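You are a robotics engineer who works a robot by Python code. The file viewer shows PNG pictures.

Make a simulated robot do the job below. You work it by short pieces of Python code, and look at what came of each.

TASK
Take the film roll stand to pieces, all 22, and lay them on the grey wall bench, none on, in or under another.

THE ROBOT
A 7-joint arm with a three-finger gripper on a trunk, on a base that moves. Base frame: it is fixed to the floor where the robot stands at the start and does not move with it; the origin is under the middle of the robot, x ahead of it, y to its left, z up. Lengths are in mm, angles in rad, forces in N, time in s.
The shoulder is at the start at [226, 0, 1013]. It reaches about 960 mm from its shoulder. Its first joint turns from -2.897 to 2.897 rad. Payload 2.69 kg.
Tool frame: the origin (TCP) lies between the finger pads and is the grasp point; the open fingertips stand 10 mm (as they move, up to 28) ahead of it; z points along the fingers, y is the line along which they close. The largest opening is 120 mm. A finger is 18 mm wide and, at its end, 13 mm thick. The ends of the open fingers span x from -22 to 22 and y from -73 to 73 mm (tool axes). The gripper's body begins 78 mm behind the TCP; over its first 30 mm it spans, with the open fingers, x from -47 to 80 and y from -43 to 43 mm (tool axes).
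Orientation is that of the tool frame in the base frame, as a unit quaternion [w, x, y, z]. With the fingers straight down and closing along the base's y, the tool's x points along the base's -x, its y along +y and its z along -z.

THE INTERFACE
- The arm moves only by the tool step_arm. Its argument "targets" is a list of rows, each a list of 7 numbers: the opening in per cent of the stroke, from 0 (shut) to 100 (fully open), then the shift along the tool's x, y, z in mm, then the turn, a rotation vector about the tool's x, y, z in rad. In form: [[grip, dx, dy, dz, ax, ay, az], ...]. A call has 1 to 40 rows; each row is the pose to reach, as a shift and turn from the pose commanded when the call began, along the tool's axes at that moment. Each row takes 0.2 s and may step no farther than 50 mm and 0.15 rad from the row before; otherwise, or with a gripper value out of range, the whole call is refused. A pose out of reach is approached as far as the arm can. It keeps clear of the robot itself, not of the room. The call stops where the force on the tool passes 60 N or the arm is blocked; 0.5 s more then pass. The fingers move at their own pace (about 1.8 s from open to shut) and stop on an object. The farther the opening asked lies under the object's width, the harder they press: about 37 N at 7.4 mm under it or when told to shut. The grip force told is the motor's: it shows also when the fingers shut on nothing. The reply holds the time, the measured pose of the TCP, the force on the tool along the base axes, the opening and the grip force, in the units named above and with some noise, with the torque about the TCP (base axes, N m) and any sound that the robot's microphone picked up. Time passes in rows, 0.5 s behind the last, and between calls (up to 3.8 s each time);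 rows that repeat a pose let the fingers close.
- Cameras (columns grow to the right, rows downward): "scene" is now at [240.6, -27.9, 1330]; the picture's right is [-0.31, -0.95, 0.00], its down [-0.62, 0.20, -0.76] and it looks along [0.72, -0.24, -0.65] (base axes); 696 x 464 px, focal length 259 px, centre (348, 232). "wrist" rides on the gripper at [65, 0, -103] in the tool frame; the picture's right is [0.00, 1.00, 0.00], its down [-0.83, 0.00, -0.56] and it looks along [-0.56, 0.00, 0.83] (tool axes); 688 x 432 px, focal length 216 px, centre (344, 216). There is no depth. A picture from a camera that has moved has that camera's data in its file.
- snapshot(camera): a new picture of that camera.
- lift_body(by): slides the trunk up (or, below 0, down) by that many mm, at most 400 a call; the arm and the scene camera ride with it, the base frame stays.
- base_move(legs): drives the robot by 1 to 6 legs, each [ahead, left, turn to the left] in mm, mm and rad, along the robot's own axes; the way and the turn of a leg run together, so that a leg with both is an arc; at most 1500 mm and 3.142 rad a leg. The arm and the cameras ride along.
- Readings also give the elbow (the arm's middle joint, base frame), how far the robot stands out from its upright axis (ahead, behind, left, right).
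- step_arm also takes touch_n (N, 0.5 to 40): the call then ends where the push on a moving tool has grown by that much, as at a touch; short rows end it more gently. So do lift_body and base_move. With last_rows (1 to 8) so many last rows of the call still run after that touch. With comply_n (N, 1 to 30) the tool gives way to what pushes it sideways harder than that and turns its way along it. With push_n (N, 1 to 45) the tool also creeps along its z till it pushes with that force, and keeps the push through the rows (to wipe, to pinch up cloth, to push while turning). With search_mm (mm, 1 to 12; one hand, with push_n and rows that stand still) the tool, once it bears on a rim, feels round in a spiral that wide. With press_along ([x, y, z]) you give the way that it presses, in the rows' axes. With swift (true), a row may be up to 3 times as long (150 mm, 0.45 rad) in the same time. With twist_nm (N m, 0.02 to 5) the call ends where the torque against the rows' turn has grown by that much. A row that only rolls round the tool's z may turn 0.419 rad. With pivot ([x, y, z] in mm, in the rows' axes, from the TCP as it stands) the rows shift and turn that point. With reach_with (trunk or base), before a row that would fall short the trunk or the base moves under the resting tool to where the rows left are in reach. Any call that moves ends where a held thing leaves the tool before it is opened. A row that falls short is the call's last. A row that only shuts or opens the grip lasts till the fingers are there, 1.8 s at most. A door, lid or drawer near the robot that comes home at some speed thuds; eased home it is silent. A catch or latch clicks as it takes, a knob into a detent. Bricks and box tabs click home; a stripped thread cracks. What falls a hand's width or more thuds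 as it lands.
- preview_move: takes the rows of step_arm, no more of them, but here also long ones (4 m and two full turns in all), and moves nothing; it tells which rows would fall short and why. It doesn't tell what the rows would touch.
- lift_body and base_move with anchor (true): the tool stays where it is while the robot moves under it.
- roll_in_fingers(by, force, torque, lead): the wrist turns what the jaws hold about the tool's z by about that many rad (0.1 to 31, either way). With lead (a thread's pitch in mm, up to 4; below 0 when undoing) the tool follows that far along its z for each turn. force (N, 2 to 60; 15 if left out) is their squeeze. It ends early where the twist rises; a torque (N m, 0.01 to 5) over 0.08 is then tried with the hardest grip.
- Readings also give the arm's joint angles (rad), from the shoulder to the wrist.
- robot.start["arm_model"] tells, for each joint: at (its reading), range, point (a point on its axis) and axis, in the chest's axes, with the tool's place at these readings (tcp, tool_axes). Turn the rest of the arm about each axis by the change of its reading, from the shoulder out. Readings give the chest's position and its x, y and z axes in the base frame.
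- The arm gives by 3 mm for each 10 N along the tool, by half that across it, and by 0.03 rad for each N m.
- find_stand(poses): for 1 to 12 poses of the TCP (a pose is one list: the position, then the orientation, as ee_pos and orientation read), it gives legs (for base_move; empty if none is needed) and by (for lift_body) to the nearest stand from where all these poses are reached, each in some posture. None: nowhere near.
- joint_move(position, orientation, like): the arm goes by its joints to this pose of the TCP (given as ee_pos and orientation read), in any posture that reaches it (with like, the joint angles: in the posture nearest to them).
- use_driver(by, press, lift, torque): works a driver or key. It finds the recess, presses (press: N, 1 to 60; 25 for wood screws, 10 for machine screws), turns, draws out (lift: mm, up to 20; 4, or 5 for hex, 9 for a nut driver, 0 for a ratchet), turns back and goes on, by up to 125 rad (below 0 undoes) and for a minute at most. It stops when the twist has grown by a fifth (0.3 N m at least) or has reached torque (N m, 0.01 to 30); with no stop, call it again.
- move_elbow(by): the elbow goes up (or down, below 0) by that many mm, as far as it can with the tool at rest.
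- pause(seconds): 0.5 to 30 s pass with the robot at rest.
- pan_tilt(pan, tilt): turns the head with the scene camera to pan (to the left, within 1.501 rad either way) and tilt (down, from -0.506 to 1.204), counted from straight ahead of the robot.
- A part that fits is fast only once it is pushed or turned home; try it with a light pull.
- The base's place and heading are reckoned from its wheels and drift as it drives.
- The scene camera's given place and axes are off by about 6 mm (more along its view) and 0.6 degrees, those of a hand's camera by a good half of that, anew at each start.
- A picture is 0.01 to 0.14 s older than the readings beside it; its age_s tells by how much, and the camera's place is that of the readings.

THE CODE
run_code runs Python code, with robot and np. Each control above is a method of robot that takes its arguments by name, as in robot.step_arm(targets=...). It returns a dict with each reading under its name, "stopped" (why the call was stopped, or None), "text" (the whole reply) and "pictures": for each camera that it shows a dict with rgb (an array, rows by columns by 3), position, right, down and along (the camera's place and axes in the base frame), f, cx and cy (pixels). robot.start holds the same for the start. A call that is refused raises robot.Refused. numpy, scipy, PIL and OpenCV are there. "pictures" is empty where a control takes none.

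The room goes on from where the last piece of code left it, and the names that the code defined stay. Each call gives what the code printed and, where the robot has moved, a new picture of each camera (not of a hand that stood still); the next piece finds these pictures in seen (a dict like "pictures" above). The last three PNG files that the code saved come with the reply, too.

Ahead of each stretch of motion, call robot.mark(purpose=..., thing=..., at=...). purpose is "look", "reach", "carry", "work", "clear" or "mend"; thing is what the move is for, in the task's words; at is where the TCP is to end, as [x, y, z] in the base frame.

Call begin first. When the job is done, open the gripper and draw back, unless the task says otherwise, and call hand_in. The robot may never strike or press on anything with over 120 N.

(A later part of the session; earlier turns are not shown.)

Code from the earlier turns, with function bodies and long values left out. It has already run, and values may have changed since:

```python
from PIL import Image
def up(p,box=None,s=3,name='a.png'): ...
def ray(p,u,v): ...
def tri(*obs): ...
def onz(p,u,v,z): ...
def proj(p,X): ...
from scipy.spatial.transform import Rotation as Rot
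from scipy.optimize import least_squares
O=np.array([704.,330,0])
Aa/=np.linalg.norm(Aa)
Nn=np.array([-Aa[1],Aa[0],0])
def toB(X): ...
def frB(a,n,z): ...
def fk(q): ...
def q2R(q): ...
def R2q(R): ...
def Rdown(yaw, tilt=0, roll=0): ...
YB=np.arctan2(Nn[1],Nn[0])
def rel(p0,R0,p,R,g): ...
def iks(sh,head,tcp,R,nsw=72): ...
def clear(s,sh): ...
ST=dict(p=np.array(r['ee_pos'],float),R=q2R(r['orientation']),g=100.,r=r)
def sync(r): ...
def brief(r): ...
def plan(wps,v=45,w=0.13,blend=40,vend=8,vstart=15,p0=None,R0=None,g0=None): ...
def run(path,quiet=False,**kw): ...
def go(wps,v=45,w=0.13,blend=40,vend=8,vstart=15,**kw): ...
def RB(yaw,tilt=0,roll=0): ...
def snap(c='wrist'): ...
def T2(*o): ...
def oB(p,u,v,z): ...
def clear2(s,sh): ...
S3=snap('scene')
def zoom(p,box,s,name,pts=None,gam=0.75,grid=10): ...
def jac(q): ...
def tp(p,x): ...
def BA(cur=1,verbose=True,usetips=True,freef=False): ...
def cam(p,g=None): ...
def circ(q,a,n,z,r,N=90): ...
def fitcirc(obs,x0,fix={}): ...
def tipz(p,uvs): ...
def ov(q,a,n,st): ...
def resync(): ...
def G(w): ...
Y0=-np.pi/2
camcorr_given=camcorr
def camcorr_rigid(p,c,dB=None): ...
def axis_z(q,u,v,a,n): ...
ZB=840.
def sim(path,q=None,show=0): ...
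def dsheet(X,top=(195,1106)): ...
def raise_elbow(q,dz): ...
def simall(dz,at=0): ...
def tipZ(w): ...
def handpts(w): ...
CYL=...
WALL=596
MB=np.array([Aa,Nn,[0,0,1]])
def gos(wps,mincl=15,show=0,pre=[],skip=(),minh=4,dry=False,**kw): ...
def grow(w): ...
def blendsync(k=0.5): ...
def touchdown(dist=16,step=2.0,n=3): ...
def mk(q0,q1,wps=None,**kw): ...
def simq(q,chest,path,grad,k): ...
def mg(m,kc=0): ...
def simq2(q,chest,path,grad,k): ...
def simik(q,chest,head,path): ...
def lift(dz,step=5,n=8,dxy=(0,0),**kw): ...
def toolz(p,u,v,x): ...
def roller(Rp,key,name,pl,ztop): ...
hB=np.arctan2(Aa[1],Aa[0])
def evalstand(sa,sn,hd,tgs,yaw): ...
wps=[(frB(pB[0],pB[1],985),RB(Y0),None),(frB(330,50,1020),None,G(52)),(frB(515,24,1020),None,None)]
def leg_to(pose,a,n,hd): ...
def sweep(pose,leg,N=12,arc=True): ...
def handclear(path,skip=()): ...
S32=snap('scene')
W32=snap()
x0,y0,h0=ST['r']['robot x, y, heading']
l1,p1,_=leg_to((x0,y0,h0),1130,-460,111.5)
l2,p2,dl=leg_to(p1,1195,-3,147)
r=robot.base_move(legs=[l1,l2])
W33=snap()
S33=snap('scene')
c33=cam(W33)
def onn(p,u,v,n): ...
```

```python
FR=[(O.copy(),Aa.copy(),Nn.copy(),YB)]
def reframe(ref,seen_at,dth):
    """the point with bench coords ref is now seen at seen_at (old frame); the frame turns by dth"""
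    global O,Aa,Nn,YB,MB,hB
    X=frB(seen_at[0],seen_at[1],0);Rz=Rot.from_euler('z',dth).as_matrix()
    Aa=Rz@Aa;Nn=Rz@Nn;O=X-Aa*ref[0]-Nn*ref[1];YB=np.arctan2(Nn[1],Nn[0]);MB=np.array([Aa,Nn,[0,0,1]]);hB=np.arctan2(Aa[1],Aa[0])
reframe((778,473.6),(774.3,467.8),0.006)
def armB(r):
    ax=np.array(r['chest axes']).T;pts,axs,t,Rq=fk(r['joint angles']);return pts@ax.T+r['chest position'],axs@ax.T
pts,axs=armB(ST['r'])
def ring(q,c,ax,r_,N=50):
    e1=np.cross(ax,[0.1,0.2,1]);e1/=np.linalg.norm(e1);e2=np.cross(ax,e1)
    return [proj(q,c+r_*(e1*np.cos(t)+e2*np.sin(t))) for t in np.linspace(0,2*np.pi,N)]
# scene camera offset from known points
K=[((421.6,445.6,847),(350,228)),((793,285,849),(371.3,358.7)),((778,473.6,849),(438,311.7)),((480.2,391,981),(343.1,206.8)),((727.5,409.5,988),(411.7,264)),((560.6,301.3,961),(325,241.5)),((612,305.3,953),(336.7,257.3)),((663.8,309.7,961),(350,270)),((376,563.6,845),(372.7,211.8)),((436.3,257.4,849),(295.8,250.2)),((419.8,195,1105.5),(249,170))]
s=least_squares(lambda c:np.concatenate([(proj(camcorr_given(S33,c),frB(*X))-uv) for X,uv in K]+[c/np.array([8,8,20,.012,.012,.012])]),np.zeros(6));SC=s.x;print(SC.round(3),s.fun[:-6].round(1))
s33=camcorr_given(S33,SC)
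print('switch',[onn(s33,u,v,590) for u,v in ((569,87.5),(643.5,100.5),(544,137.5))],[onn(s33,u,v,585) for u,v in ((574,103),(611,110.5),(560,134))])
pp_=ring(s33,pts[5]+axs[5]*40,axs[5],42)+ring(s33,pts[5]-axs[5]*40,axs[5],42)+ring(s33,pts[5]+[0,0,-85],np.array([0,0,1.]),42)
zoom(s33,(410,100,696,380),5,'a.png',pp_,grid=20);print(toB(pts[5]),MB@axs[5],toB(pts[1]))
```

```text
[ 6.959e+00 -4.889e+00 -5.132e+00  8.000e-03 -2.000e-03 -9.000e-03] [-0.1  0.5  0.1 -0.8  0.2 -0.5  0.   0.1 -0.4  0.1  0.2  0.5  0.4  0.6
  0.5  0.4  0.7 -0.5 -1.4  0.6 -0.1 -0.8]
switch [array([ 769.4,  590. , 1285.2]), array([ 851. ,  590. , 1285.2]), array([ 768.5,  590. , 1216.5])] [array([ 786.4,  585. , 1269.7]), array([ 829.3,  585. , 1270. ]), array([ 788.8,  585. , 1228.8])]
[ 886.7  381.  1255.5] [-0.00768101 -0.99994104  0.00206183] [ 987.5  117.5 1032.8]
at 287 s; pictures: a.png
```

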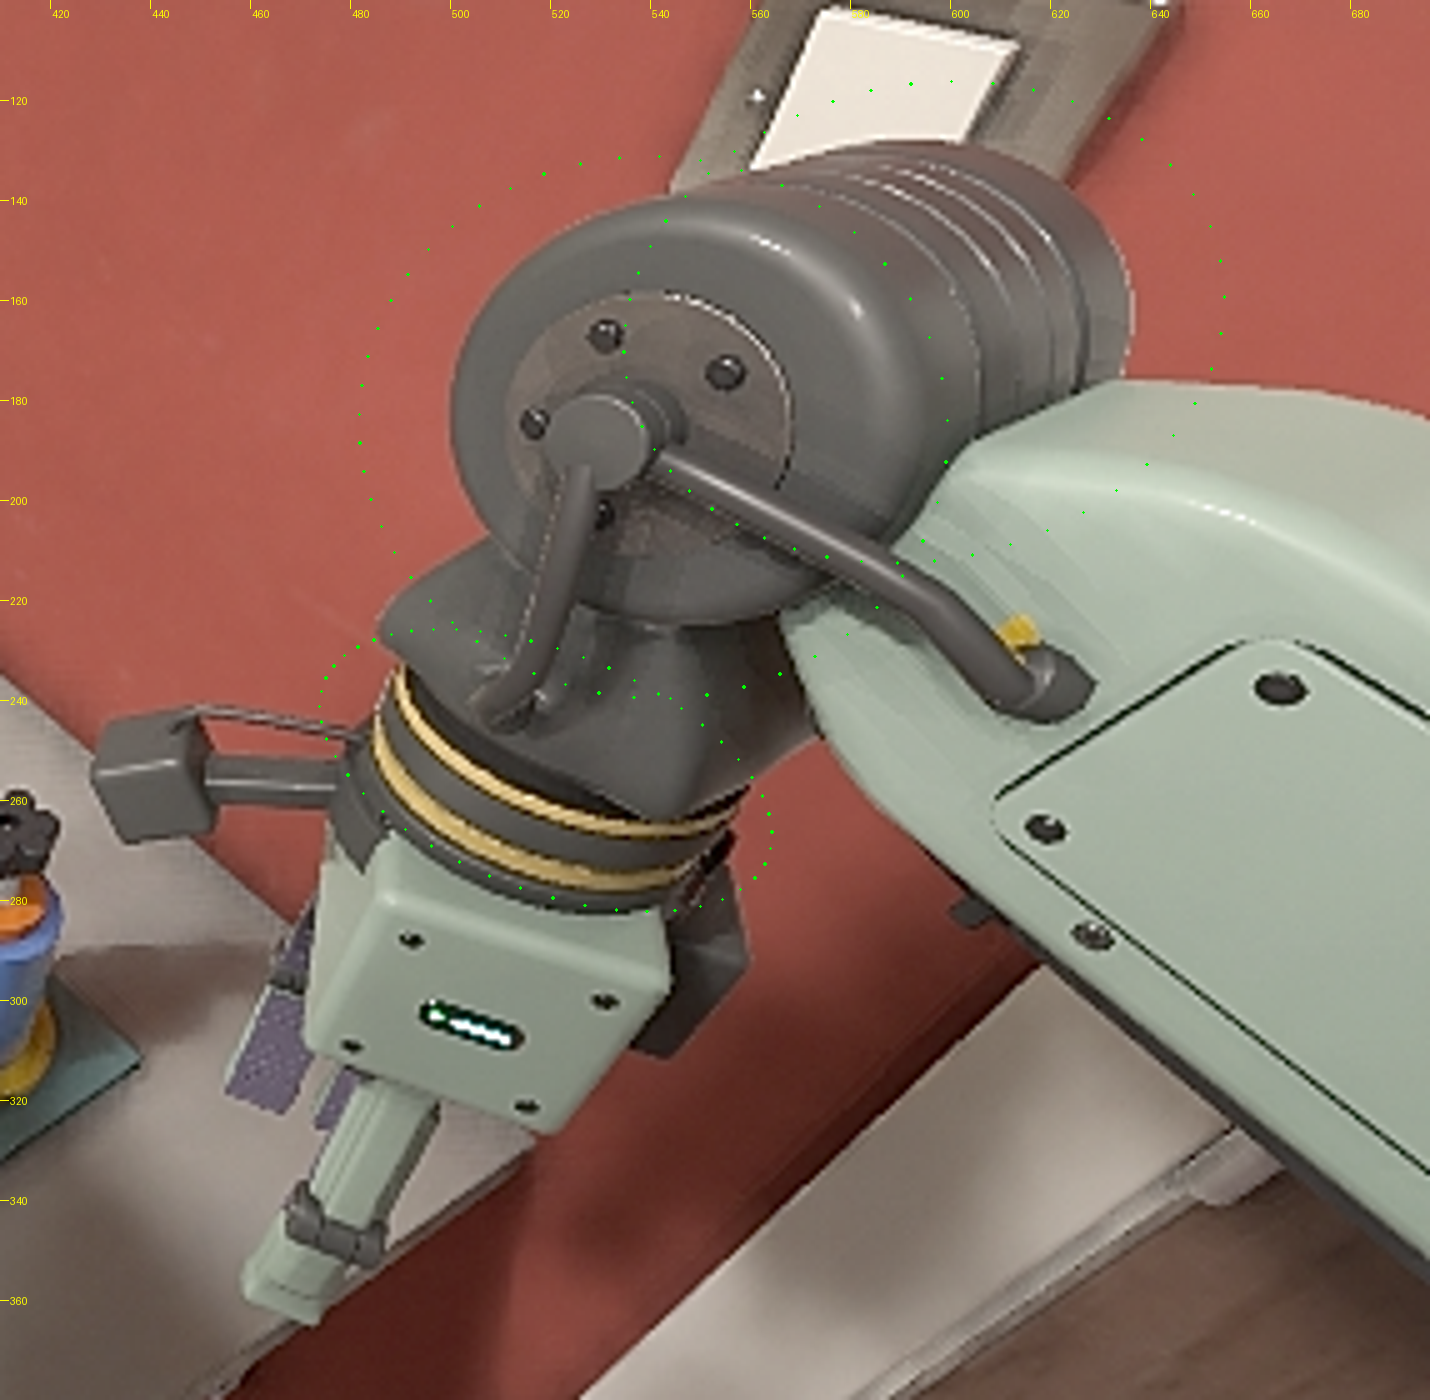

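```python
_hc=handclear
def handclear(path,skip=()):
    best=_hc(path,skip);b=1e9
    for p,R,g in path:
        X=(p+handpts(max(g*1.2,ST.get('hold',0)))@R.T-O)@MB.T
        b=min(b,np.sqrt(np.maximum(0,np.maximum(760-X[:,0],X[:,0]-855))**2+np.maximum(0,585-X[:,1])**2+np.maximum(0,np.maximum(1180-X[:,2],X[:,2]-1290))**2).min())
    best['switch']=b;return best
WALL=598
ang_=[]
for u,v in ((405.7,260.7),(414.2,260.7),(419.5,266),(416,272),(407.5,272.3),(404.3,266)):
    X=oB(s33,u,v,988)-oB(s33,411.7,265.5,988);ang_.append(np.degrees(np.arctan2(X[1],X[0])))
print(np.round(ang_),np.round(np.mod(ang_,60)))
SR=np.array([727.5,409.5])
CYL['spindleR']=(*SR,29,939);CYL['knobR']=(*SR,19,988)
r=gos([(frB(800,400,1045),RB(-1.25),G(52)),(frB(*SR,1036),RB(-1.5),None)],blend=30,show=2)
blendsync();W34=snap();c34=cam(W34)
zoom(c34,(280,80,410,230),8,'a.png',ov(c34,*SR,[(987.5,19),(947,21),(938,29)]))
print(ST['r']['stands out'])
```

```text
[-173.  121.   57.  -12.  -62. -114.] [ 7.  1. 57. 48. 58.  6.]
   [ 869.3  385.1 1025. ] E [1218.5  358.2 1172.8] cl 95 q [ 1.86  1.92 -0.99  2.26 -0.92  1.76 -0.56] err 0.0
   [ 808.1  397.9 1041.1] E [1161.1  388.1 1198.7] cl 95 q [ 1.67  2.   -1.06  2.12 -0.93  1.73 -0.3 ] err 0.0
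   [ 754.7  405.9 1039.4] E [1108.   415.9 1198. ] cl 95 q [ 1.49  2.01 -1.14  2.02 -0.99  1.73 -0.05] err 0.0
   [ 727.5  409.5 1036. ] E [1078.5  431.9 1186.9] cl 91 q [ 1.39  1.97 -1.16  1.97 -1.03  1.76  0.08] err 0.0
   [ 727.5  409.5 1036. ] E [1078.5  431.9 1186.9] cl 91 q [ 1.39  1.97 -1.16  1.97 -1.03  1.76  0.08] err 0.0
rows 7 min arm clearance 91 end 91 ik err 0.0 pred elbow [1078.5  431.9 1186.9] {'knobR': 22}
t 288.7 B [ 728.4  411.2 1038.2] z-axis [ 0.  0. -1.] yaw -1.5 F [0.0, 0.3, 0.0] T [0.02, 0.0, -0.02] w 51.8 gf 0.0 elb [1077.7  436.8 1184.4] q [1.384, 1.96, -1.154, 1.965, -1.042, 1.773, 0.084] trunk 3.0  
   > joints allow a turn about the tool's z of: [0.175, -3.142]
   err [ 1.3 -1.5  2.2] [ 0.  0. -0.]
[678.0, 306.0, 306.0, 392.0]
at 289 s; pictures: scene, wrist, a.png
```

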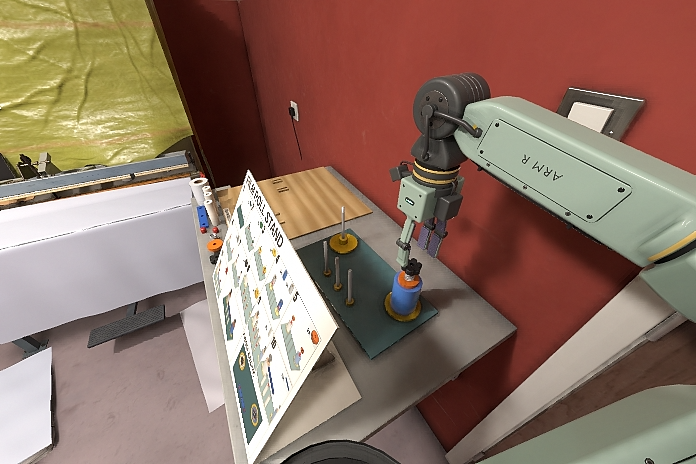

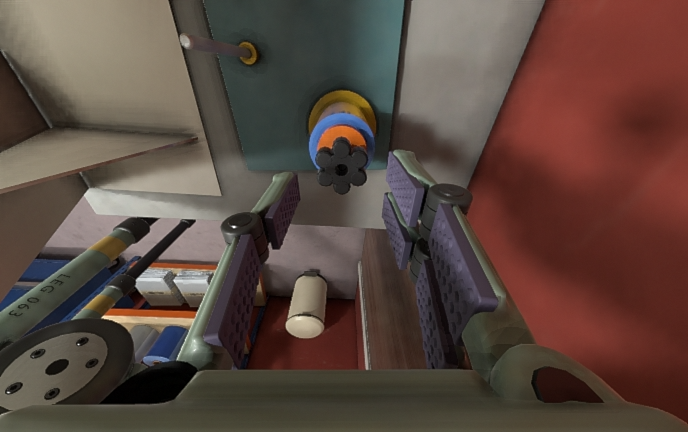

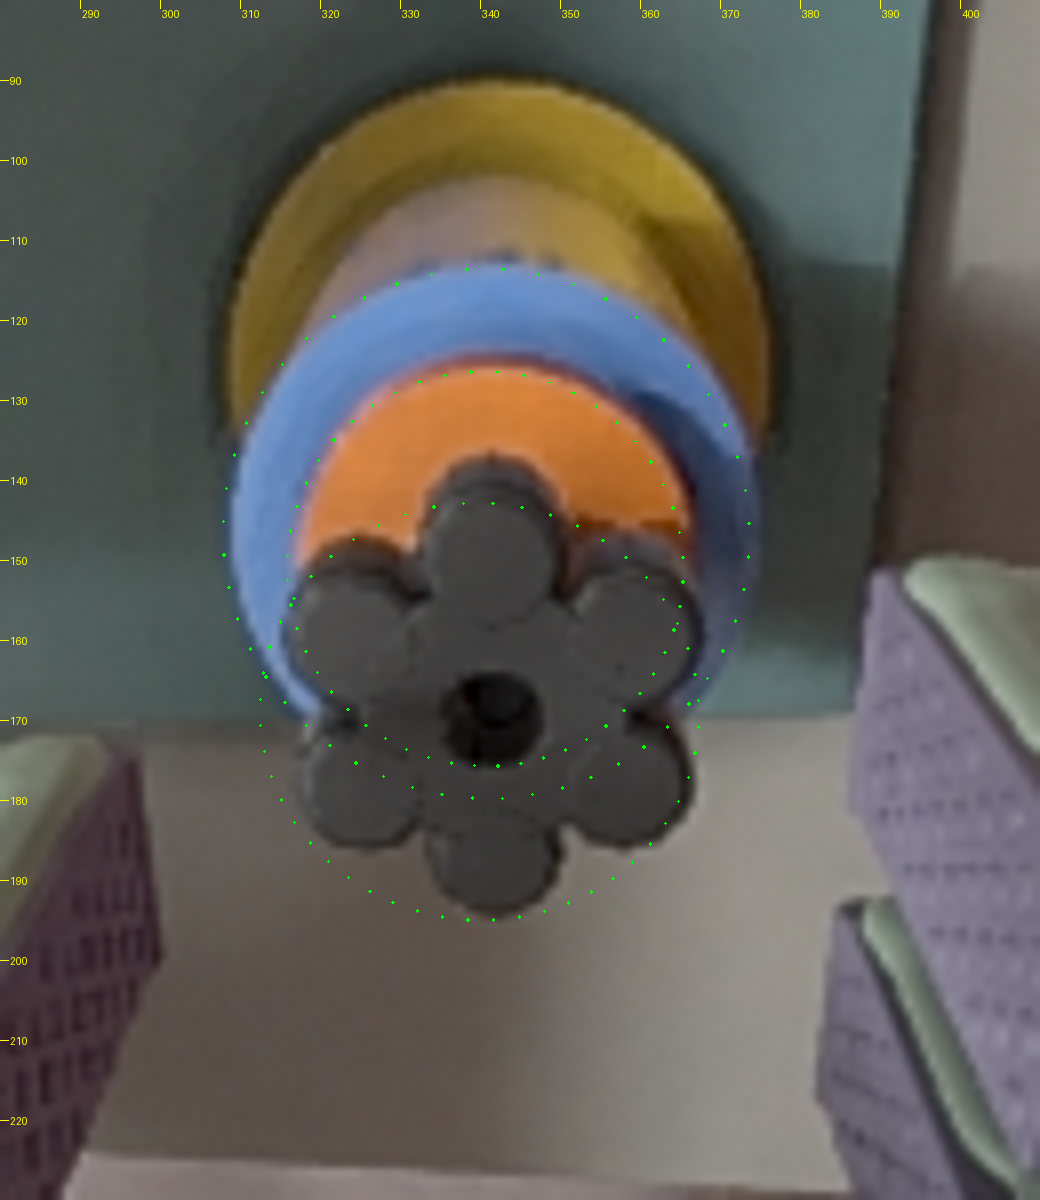

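```python
SR=np.array([727.2,410.3])
r=gos([(frB(*SR,998),RB(-1.5),G(50))],skip=('knobR',),vend=10)
W35=snap();c35=cam(W35)
zoom(c35,(270,110,420,260),6,'b.png',ov(c35,*SR,[(987.5,19),(947,21),(938,29)]))
e=toB(r['ee_pos'])[:2]-SR;print(e);assert np.abs(e).max()<2.2
robot.mark(purpose="work",thing="right black knob",at=list(frB(*SR,1008)))
r=robot.roll_in_fingers(by=-31,force=15,torque=0.6,lead=-1.25);brief(r);sync(r)
W36=snap();c36=cam(W36)
zoom(c36,(270,110,420,260),6,'a.png',ov(c36,*SR,[(947,21),(938,29)]))
```

```text
rows 3 min arm clearance 79 end 79 ik err 0.0 pred elbow [1079.9  443.8 1160.6] {}
t 289.9 B [728.4 409.2 997. ] z-axis [ 0.002  0.001 -1.   ] yaw -1.5 F [0.8, -0.8, 0.0] T [-0.04, 0.01, -0.01] w 50.0 gf 0.1 elb [1081.6  440.6 1166. ] q [1.389, 1.913, -1.216, 2.039, -1.105, 1.71, 0.108] trunk 3.0  
   > joints allow a turn about the tool's z of: [0.349, -3.142]
   err [-1.5 -0.7 -1. ] [-0.0012  0.0016 -0.    ]
[ 1.2 -1.1]
t 351.3 B [725.6 412.  997.9] z-axis [-0.011  0.013 -1.   ] yaw 1.299 F [0.0, 0.0, -0.3] T [0.01, -0.03, 0.0] w 53.7 gf 0.1 elb [1044.9  472.7 1065.2] q [1.244, 1.635, -1.023, 2.005, -1.241, 2.018, -2.574] trunk 13.0  
   > mean force: [-0.12, 0.1, 0.1]
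   > fingers rolled: -11.17
   > strokes: 7
at 351 s; pictures: scene, wrist, b.png, a.png
```

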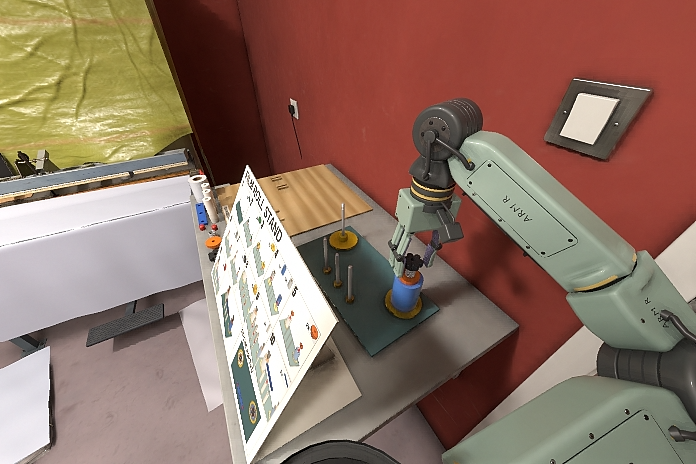

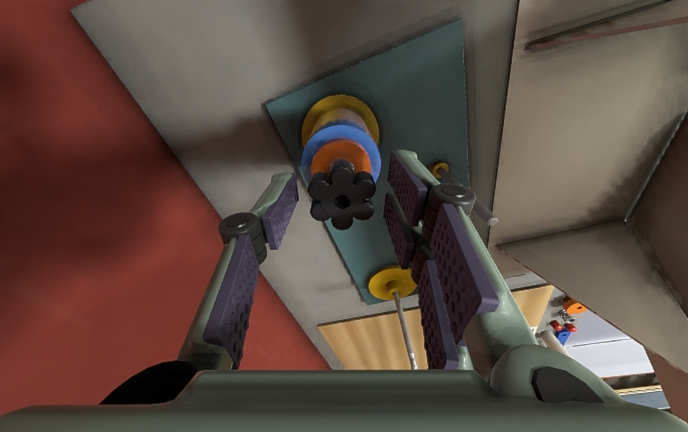

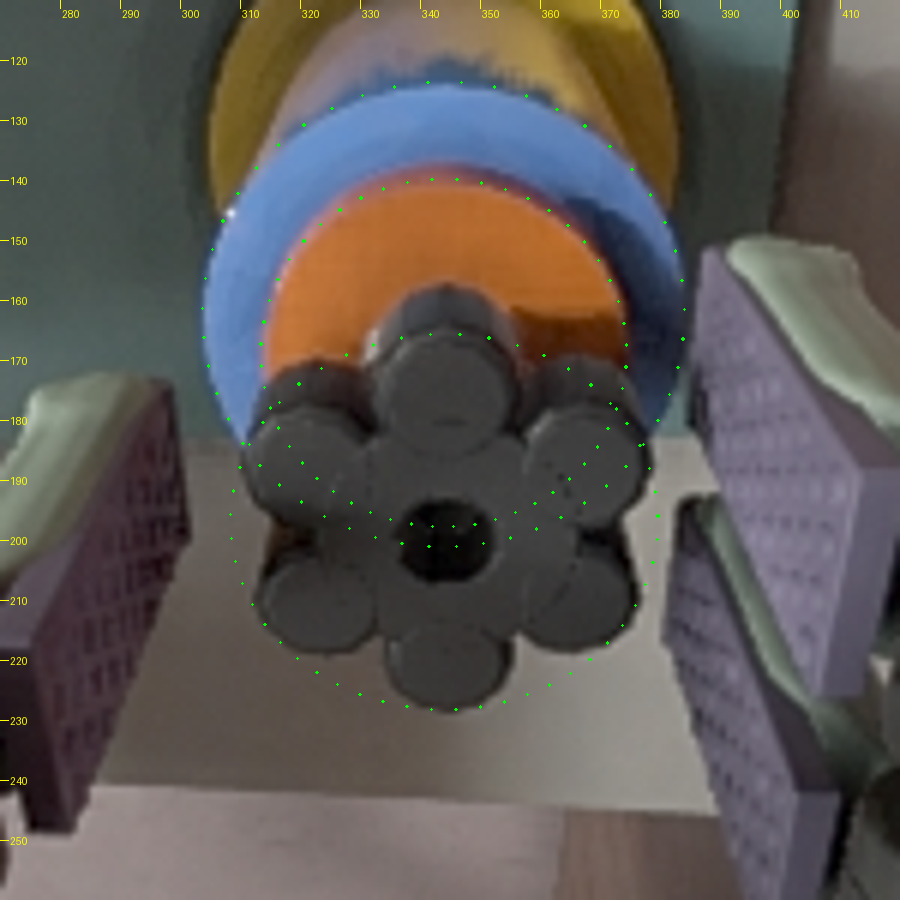

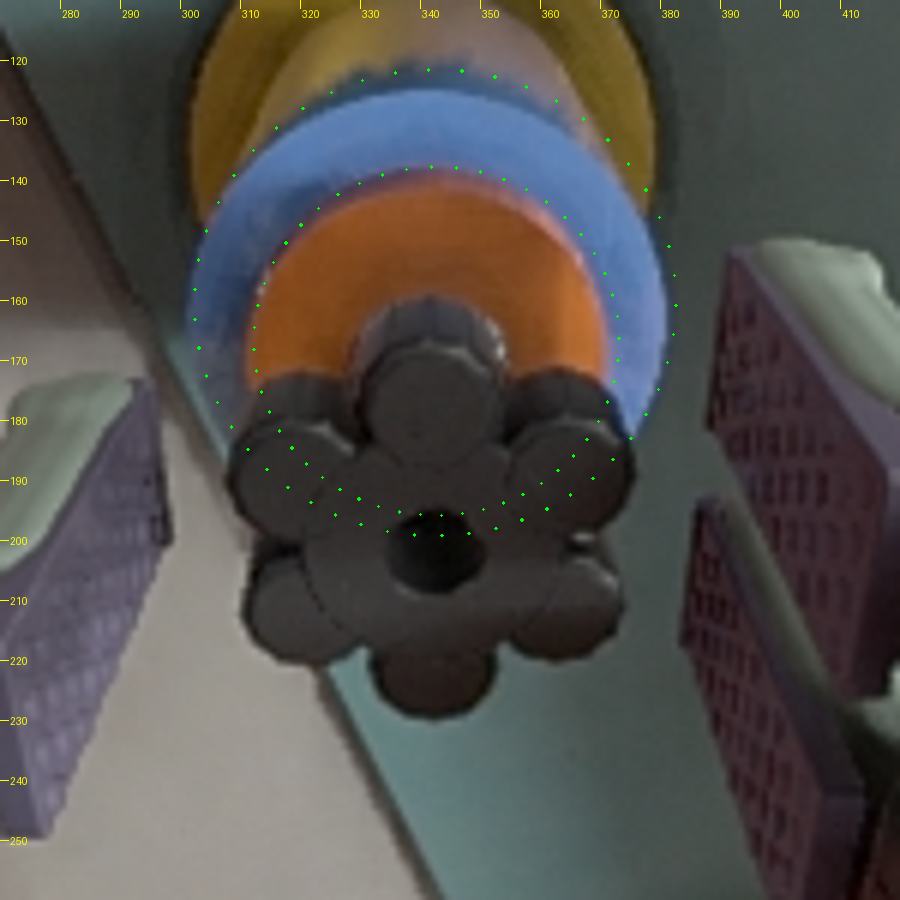

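```python
print(r['text'])
r=robot.move_elbow(by=105);brief(r);sync(r);ST['g']=G(r['gripper_width'])
W37=snap();c37=cam(W37)
zoom(c37,(270,110,420,260),6,'a.png',ov(c37,*SR,[(947,21),(938,29)]))
```

```text
clock: 351.3
ee_pos: [816.1, -490.9, 997.9]
orientation: [-0.002, -0.448, 0.894, 0.008]
wrist_force: [0.0, 0.0, -0.3]
mean force: [-0.12, 0.1, 0.1]
torque: [0.01, -0.03, 0.0]
gripper_width: 53.7
gripper_force: 0.1
joint angles: [1.244, 1.635, -1.023, 2.005, -1.241, 2.018, -2.574]
elbow: [757.2, -810.5, 1065.2]
trunk travel left (down, up): [-600.0, 13.0]
robot x, y, heading: [265.9, -761.3, 0.636]
stands out: [655.0, 306.0, 306.0, 401.0]
chest position: [366.9, -688.5, 1022.2]
chest axes: [[0.8047, 0.5937, 0.0], [-0.5937, 0.8047, 0.0], [0.0, 0.0, 1.0]]
head pan, tilt: [0.052, 0.698]
fingers rolled: -11.17
strokes: 7
t 352.4 B [725.8 411.8 997.9] z-axis [-0.01   0.011 -1.   ] yaw 1.301 F [-0.7, 0.2, 0.0] T [-0.02, 0.0, 0.0] w 53.7 gf 0.1 elb [1079.8  440.1 1162.6] q [1.396, 1.943, -1.211, 2.005, -1.065, 1.707, -2.719] trunk 13.0
at 352 s; pictures: scene, wrist, a.png
```

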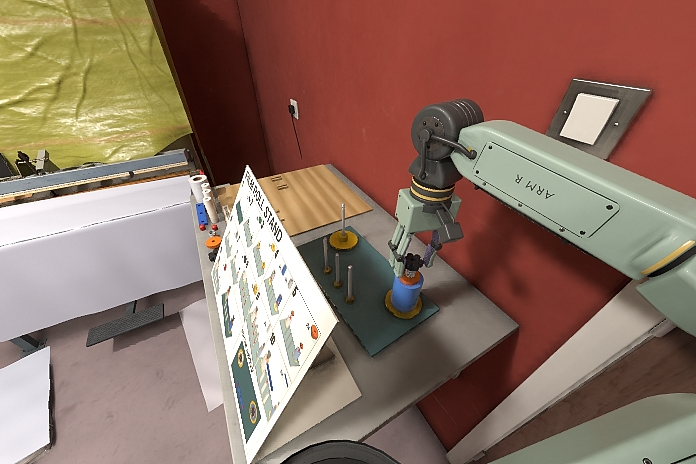

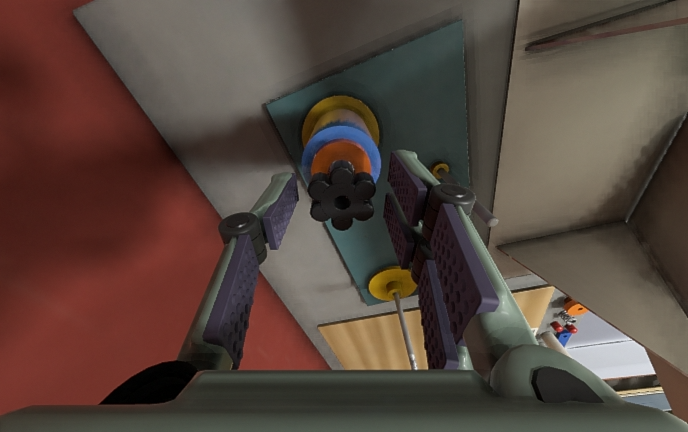

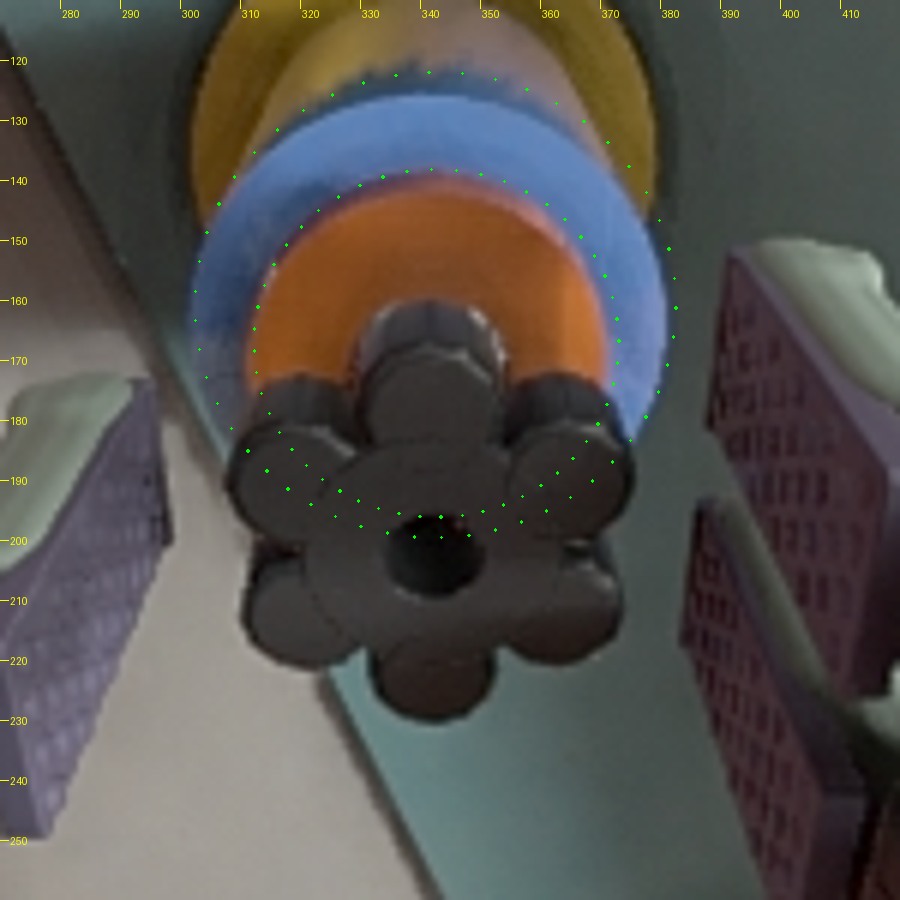

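```python
r=gos([(frB(726.4,411.0,999),RB(1.301-2.094),None)],skip=('knobR',),w=0.145,show=3)
W38=snap();c38=cam(W38)
zoom(c38,(270,110,420,260),6,'a.png',ov(c38,*SR,[(947,21),(938,29)]))
```

```text
[725.8 411.8 998. ] E [1081.8  437.1 1164.4] cl 85 q [ 1.39  1.94 -1.21  2.   -1.07  1.71 -2.58] err 0.0
   [726.  411.6 998.2] E [1082.   437.2 1164.2] cl 85 q [ 1.39  1.94 -1.21  2.01 -1.07  1.71 -2.16] err 0.0
   [726.1 411.4 998.4] E [1082.1  436.7 1165.2] cl 86 q [ 1.39  1.94 -1.21  2.01 -1.07  1.71 -1.74] err 0.0
   [726.2 411.3 998.6] E [1081.9  436.2 1166.5] cl 86 q [ 1.39  1.95 -1.21  2.01 -1.07  1.71 -1.32] err 0.0
   [726.3 411.1 998.9] E [1081.6  435.7 1167.8] cl 87 q [ 1.39  1.95 -1.21  2.01 -1.07  1.71 -0.9 ] err 0.0
   [726.4 411.  999. ] E [1081.3  435.4 1168.7] cl 87 q [ 1.39  1.96 -1.21  2.01 -1.07  1.71 -0.62] err 0.0
rows 15 min arm clearance 85 end 87 ik err 0.0 pred elbow [1081.3  435.4 1168.7] {}
t 355.9 B [725.8 410.6 999.8] z-axis [-0.002  0.004 -1.   ] yaw -0.799 F [0.4, 0.1, -0.1] T [-0.03, 0.02, 0.02] w 53.7 gf 0.0 elb [1081.9  433.5 1175. ] q [1.405, 1.976, -1.223, 2.012, -1.054, 1.682, -0.628] trunk 13.0  
   > joints allow a turn about the tool's z of: [0.0, -2.443]
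   err [-0.1  0.7  0.8] [0.0005 0.0044 0.0062]
at 356 s; pictures: scene, wrist, a.png
```

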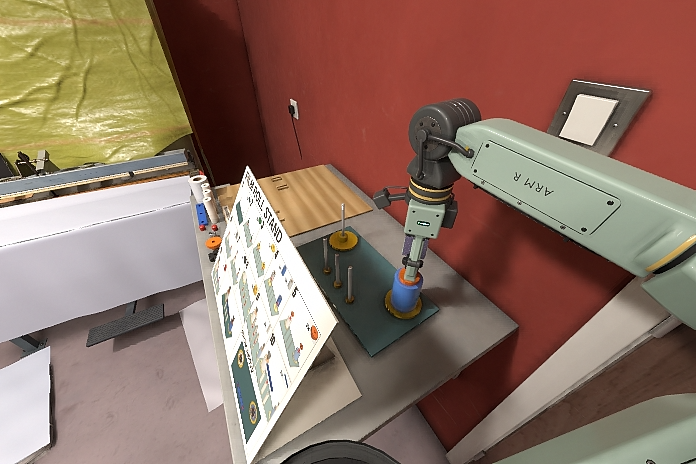

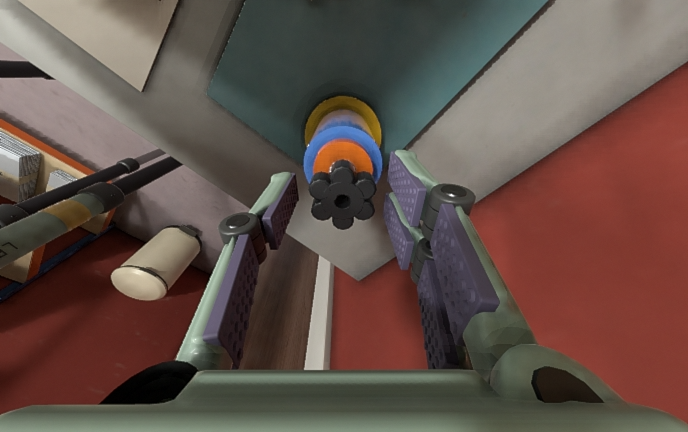

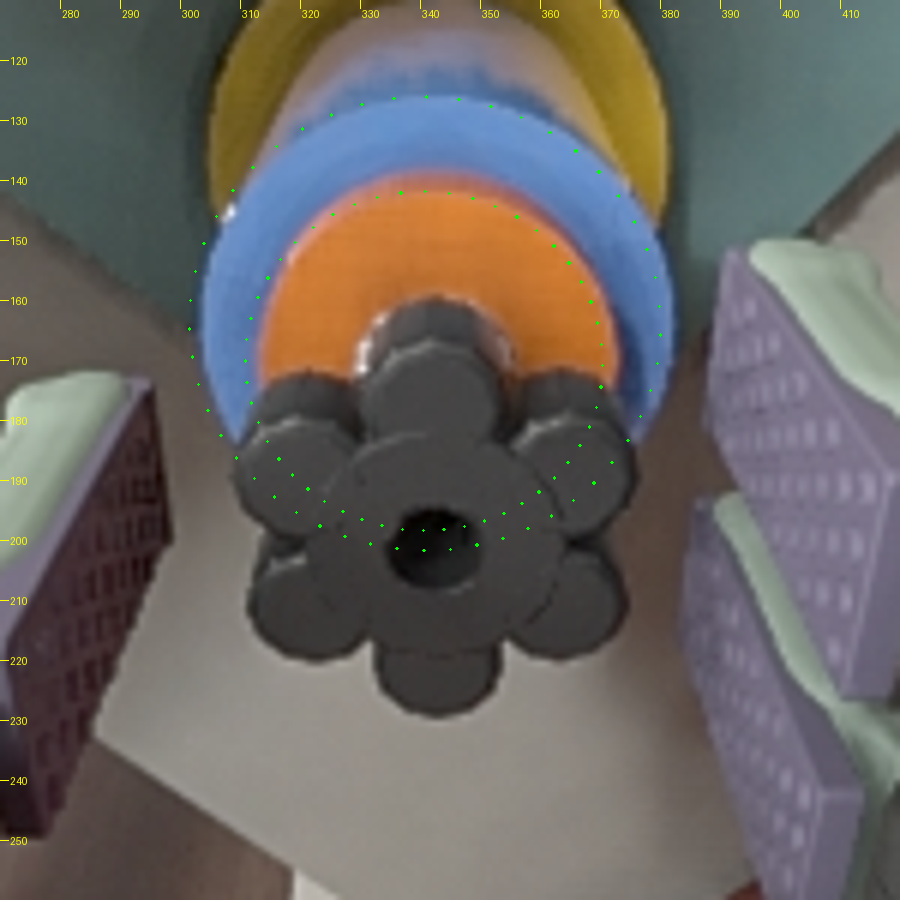

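```python
p0,R0=ST['p'].copy(),ST['R'].copy()
r=run([(p0,R0@Rot.from_rotvec([0,0,a]).as_matrix(),ST['g']) for a in (0.2,0.55,0.95,1.35,1.7,1.96,2.094)])
r=robot.roll_in_fingers(by=-25,force=15,torque=0.6,lead=-1.25);brief(r);sync(r)
W39=snap();c39=cam(W39)
zoom(c39,(270,110,420,260),6,'a.png',ov(c39,*SR,[(947,21),(938,29)]))
```

```text
t 357.7 B [ 726.7  409.9 1000.8] z-axis [ 0.     0.004 -1.   ] yaw 3.394 F [-0.1, 1.1, 0.3] T [-0.01, 0.01, -0.02] w 53.7 gf 0.0 elb [1083.8  432.5 1175.9] q [1.401, 1.969, -1.222, 2.014, -1.058, 1.684, 1.468] trunk 13.0  
   > joints allow a turn about the tool's z of: [0.175, -4.538]
   err [-1.1  0.2  1.8] [ 0.004  -0.0002  0.0025]
t 425.5 B [ 726.5  410.8 1004. ] z-axis [ 0.013 -0.004 -1.   ] yaw 1.308 F [-0.9, -0.2, -0.4] T [0.02, 0.0, 0.03] w 54.0 gf 0.0 elb [1039.6  471.6 1075.4] q [1.243, 1.665, -1.023, 2.011, -1.243, 2.019, -2.578] trunk 14.0  
   > mean force: [0.22, -0.11, 0.17]
   > fingers rolled: -13.631
   > strokes: 5
at 426 s; pictures: scene, wrist, a.png
```

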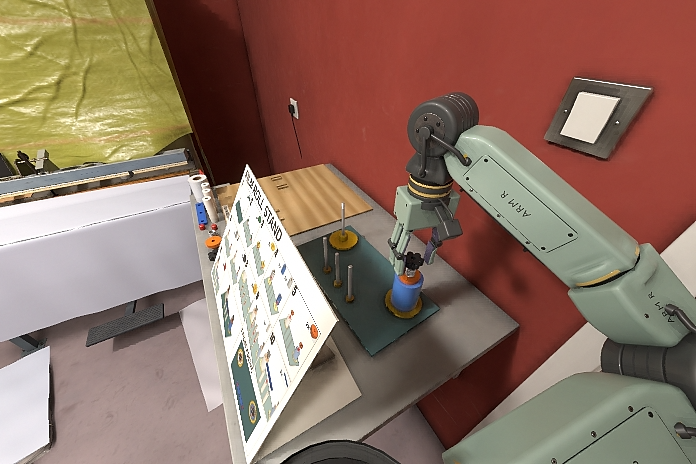

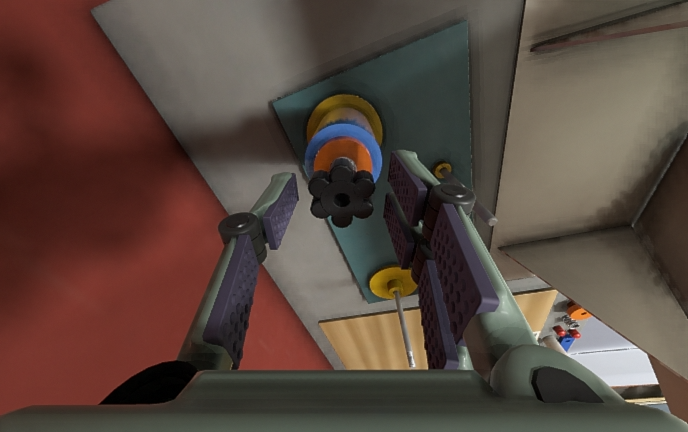

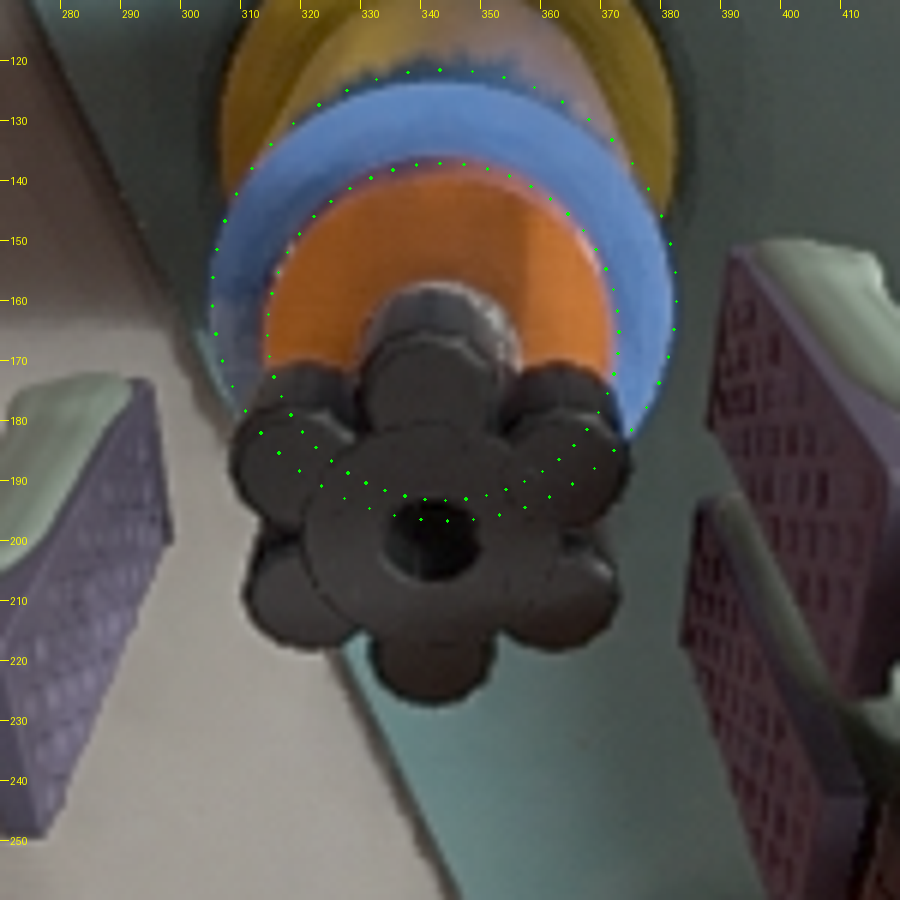

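```python
r=robot.roll_in_fingers(by=-12,force=15,torque=0.6,lead=-1.25);brief(r);sync(r)
W40=snap();c40=cam(W40)
zoom(c40,(270,110,420,260),6,'a.png',ov(c40,*SR,[(947,21),(938,29)]))
```

```text
t 445.6 B [ 726.7  410.6 1008. ] z-axis [ 0.016 -0.005 -1.   ] yaw 1.313 F [-1.4, 0.0, -0.5] T [0.0, 0.01, 0.04] w 36.1 gf 37.4 elb [1055.   461.5 1107. ] q [1.29, 1.759, -1.07, 2.0, -1.185, 1.934, -2.623] trunk 15.0 STOP it has come off its thread and is still held
   > fingers rolled: -2.094
   > strokes: 2
   > stopped: it has come off its thread and is still held
at 446 s; pictures: scene, wrist, a.png
```

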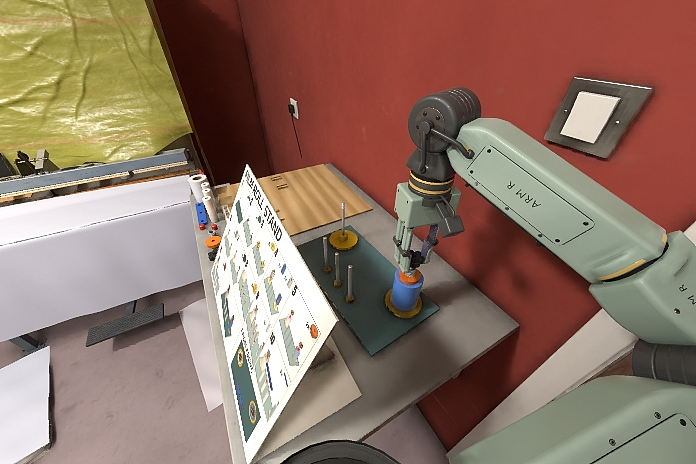

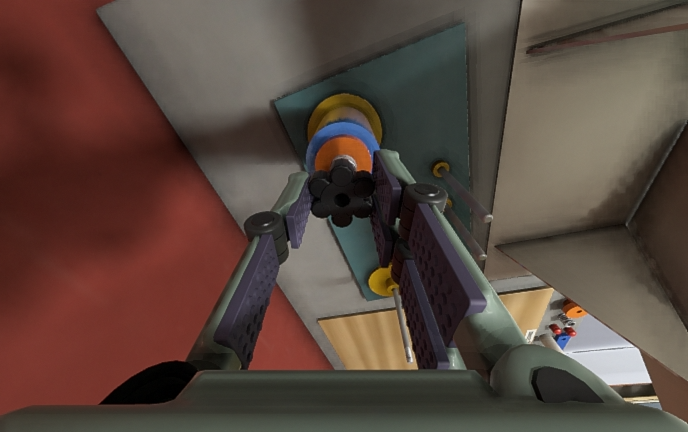

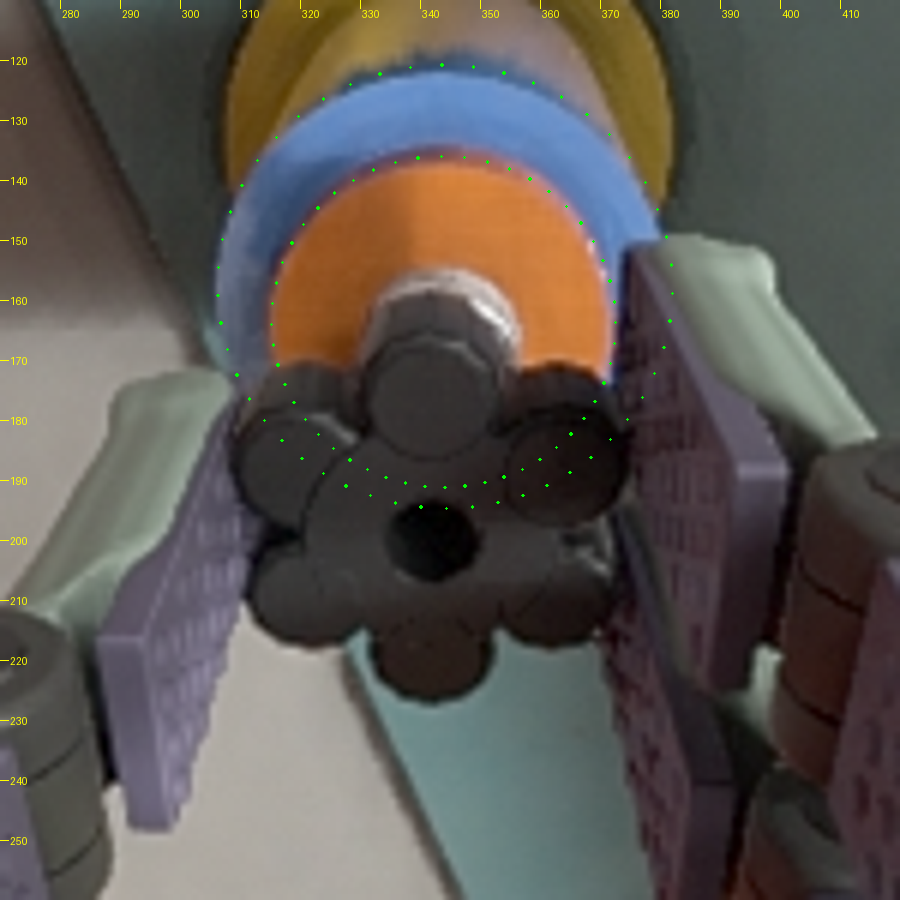

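```python
ST['g']=G(26);ST['hold']=36
robot.mark(purpose="carry",thing="right black knob",at=list(frB(728,512,870)))
r=robot.lift_body(by=15);brief(r);sync(r)
CYL.pop('knobR');CYL['springR']=(*SR,9,981)
r=gos([(frB(728,445,1030),RB(0.6),None),(frB(728,505,1000),RB(-0.5),None),(frB(728,512,930),RB(Y0),None),(frB(728,512,883),None,None)],blend=[15,25,10],w=0.145,show=3)
blendsync();W41=snap();c41=cam(W41);S41=snap('scene')
zoom(c41,(200,40,500,300),4,'a.png',ov(c41,728,512,[(840,19)]),grid=20);zoom(S41,(330,100,660,380),4,'b.png',grid=20)
```

```text
t 446.6 B [ 726.9  412.1 1025. ] z-axis [ 0.016 -0.005 -1.   ] yaw 1.313 F [-0.2, -0.1, -0.3] T [0.02, 0.01, -0.01] w 36.1 gf 36.5 elb [1056.4  462.2 1124.5] q [1.293, 1.763, -1.073, 2.0, -1.183, 1.927, -2.625] trunk 0.0  
   [ 727.1  418.6 1026. ] E [1065.9  454.7 1141.3] cl 68 q [ 1.33  1.83 -1.11  1.97 -1.15  1.87 -2.54] err 0.0
   [ 727.7  438.1 1028.3] E [1077.3  440.6 1171.8] cl 82 q [ 1.37  1.92 -1.19  1.92 -1.1   1.79 -2.22] err 0.0
   [ 728.   460.1 1022.5] E [1079.4  438.7 1174.8] cl 84 q [ 1.38  1.94 -1.23  1.87 -1.12  1.76 -1.87] err 0.0
   [ 728.   483.2 1010.9] E [1079.2  440.5 1170.9] cl 82 q [ 1.38  1.93 -1.28  1.83 -1.15  1.74 -1.5 ] err 0.0
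   [728.  500.8 995.4] E [1079.2  441.9 1167.4] cl 81 q [ 1.38  1.92 -1.33  1.8  -1.17  1.71 -1.12] err 0.0
   [728.  507.9 970.7] E [1081.2  442.9 1163.4] cl 80 q [ 1.39  1.92 -1.39  1.82 -1.19  1.65 -0.71] err 0.0
   [728.  510.7 943. ] E [1083.   443.6 1160.4] cl 79 q [ 1.39  1.91 -1.45  1.84 -1.21  1.59 -0.29] err 0.0
   [728.  512.  894.8] E [1084.   449.4 1143.2] cl 73 q [ 1.39  1.87 -1.54  1.88 -1.28  1.51 -0.08] err 0.0
   [728. 512. 883.] E [1084.   451.1 1137.6] cl 71 q [ 1.39  1.86 -1.56  1.89 -1.3   1.49 -0.08] err 0.0
rows 23 min arm clearance 68 end 71 ik err 0.0 pred elbow [1084.   451.1 1137.6] {'wall': 20, 'springR': 17, 'switch': 24}
t 451.6 B [727.6 508.3 881.3] z-axis [-0.007  0.003 -1.   ] yaw -1.57 F [0.3, 0.4, -0.7] T [-0.03, 0.02, -0.01] w 36.1 gf 36.5 elb [1085.7  450.1 1130.1] q [1.389, 1.848, -1.557, 1.894, -1.297, 1.497, -0.07] trunk 0.0  
   > joints allow a turn about the tool's z of: [1.745, -2.967]
   err [-3.3  1.7 -1.7] [ 0.0072  0.0001 -0.0004]
at 452 s; pictures: scene, wrist, a.png, b.png
```

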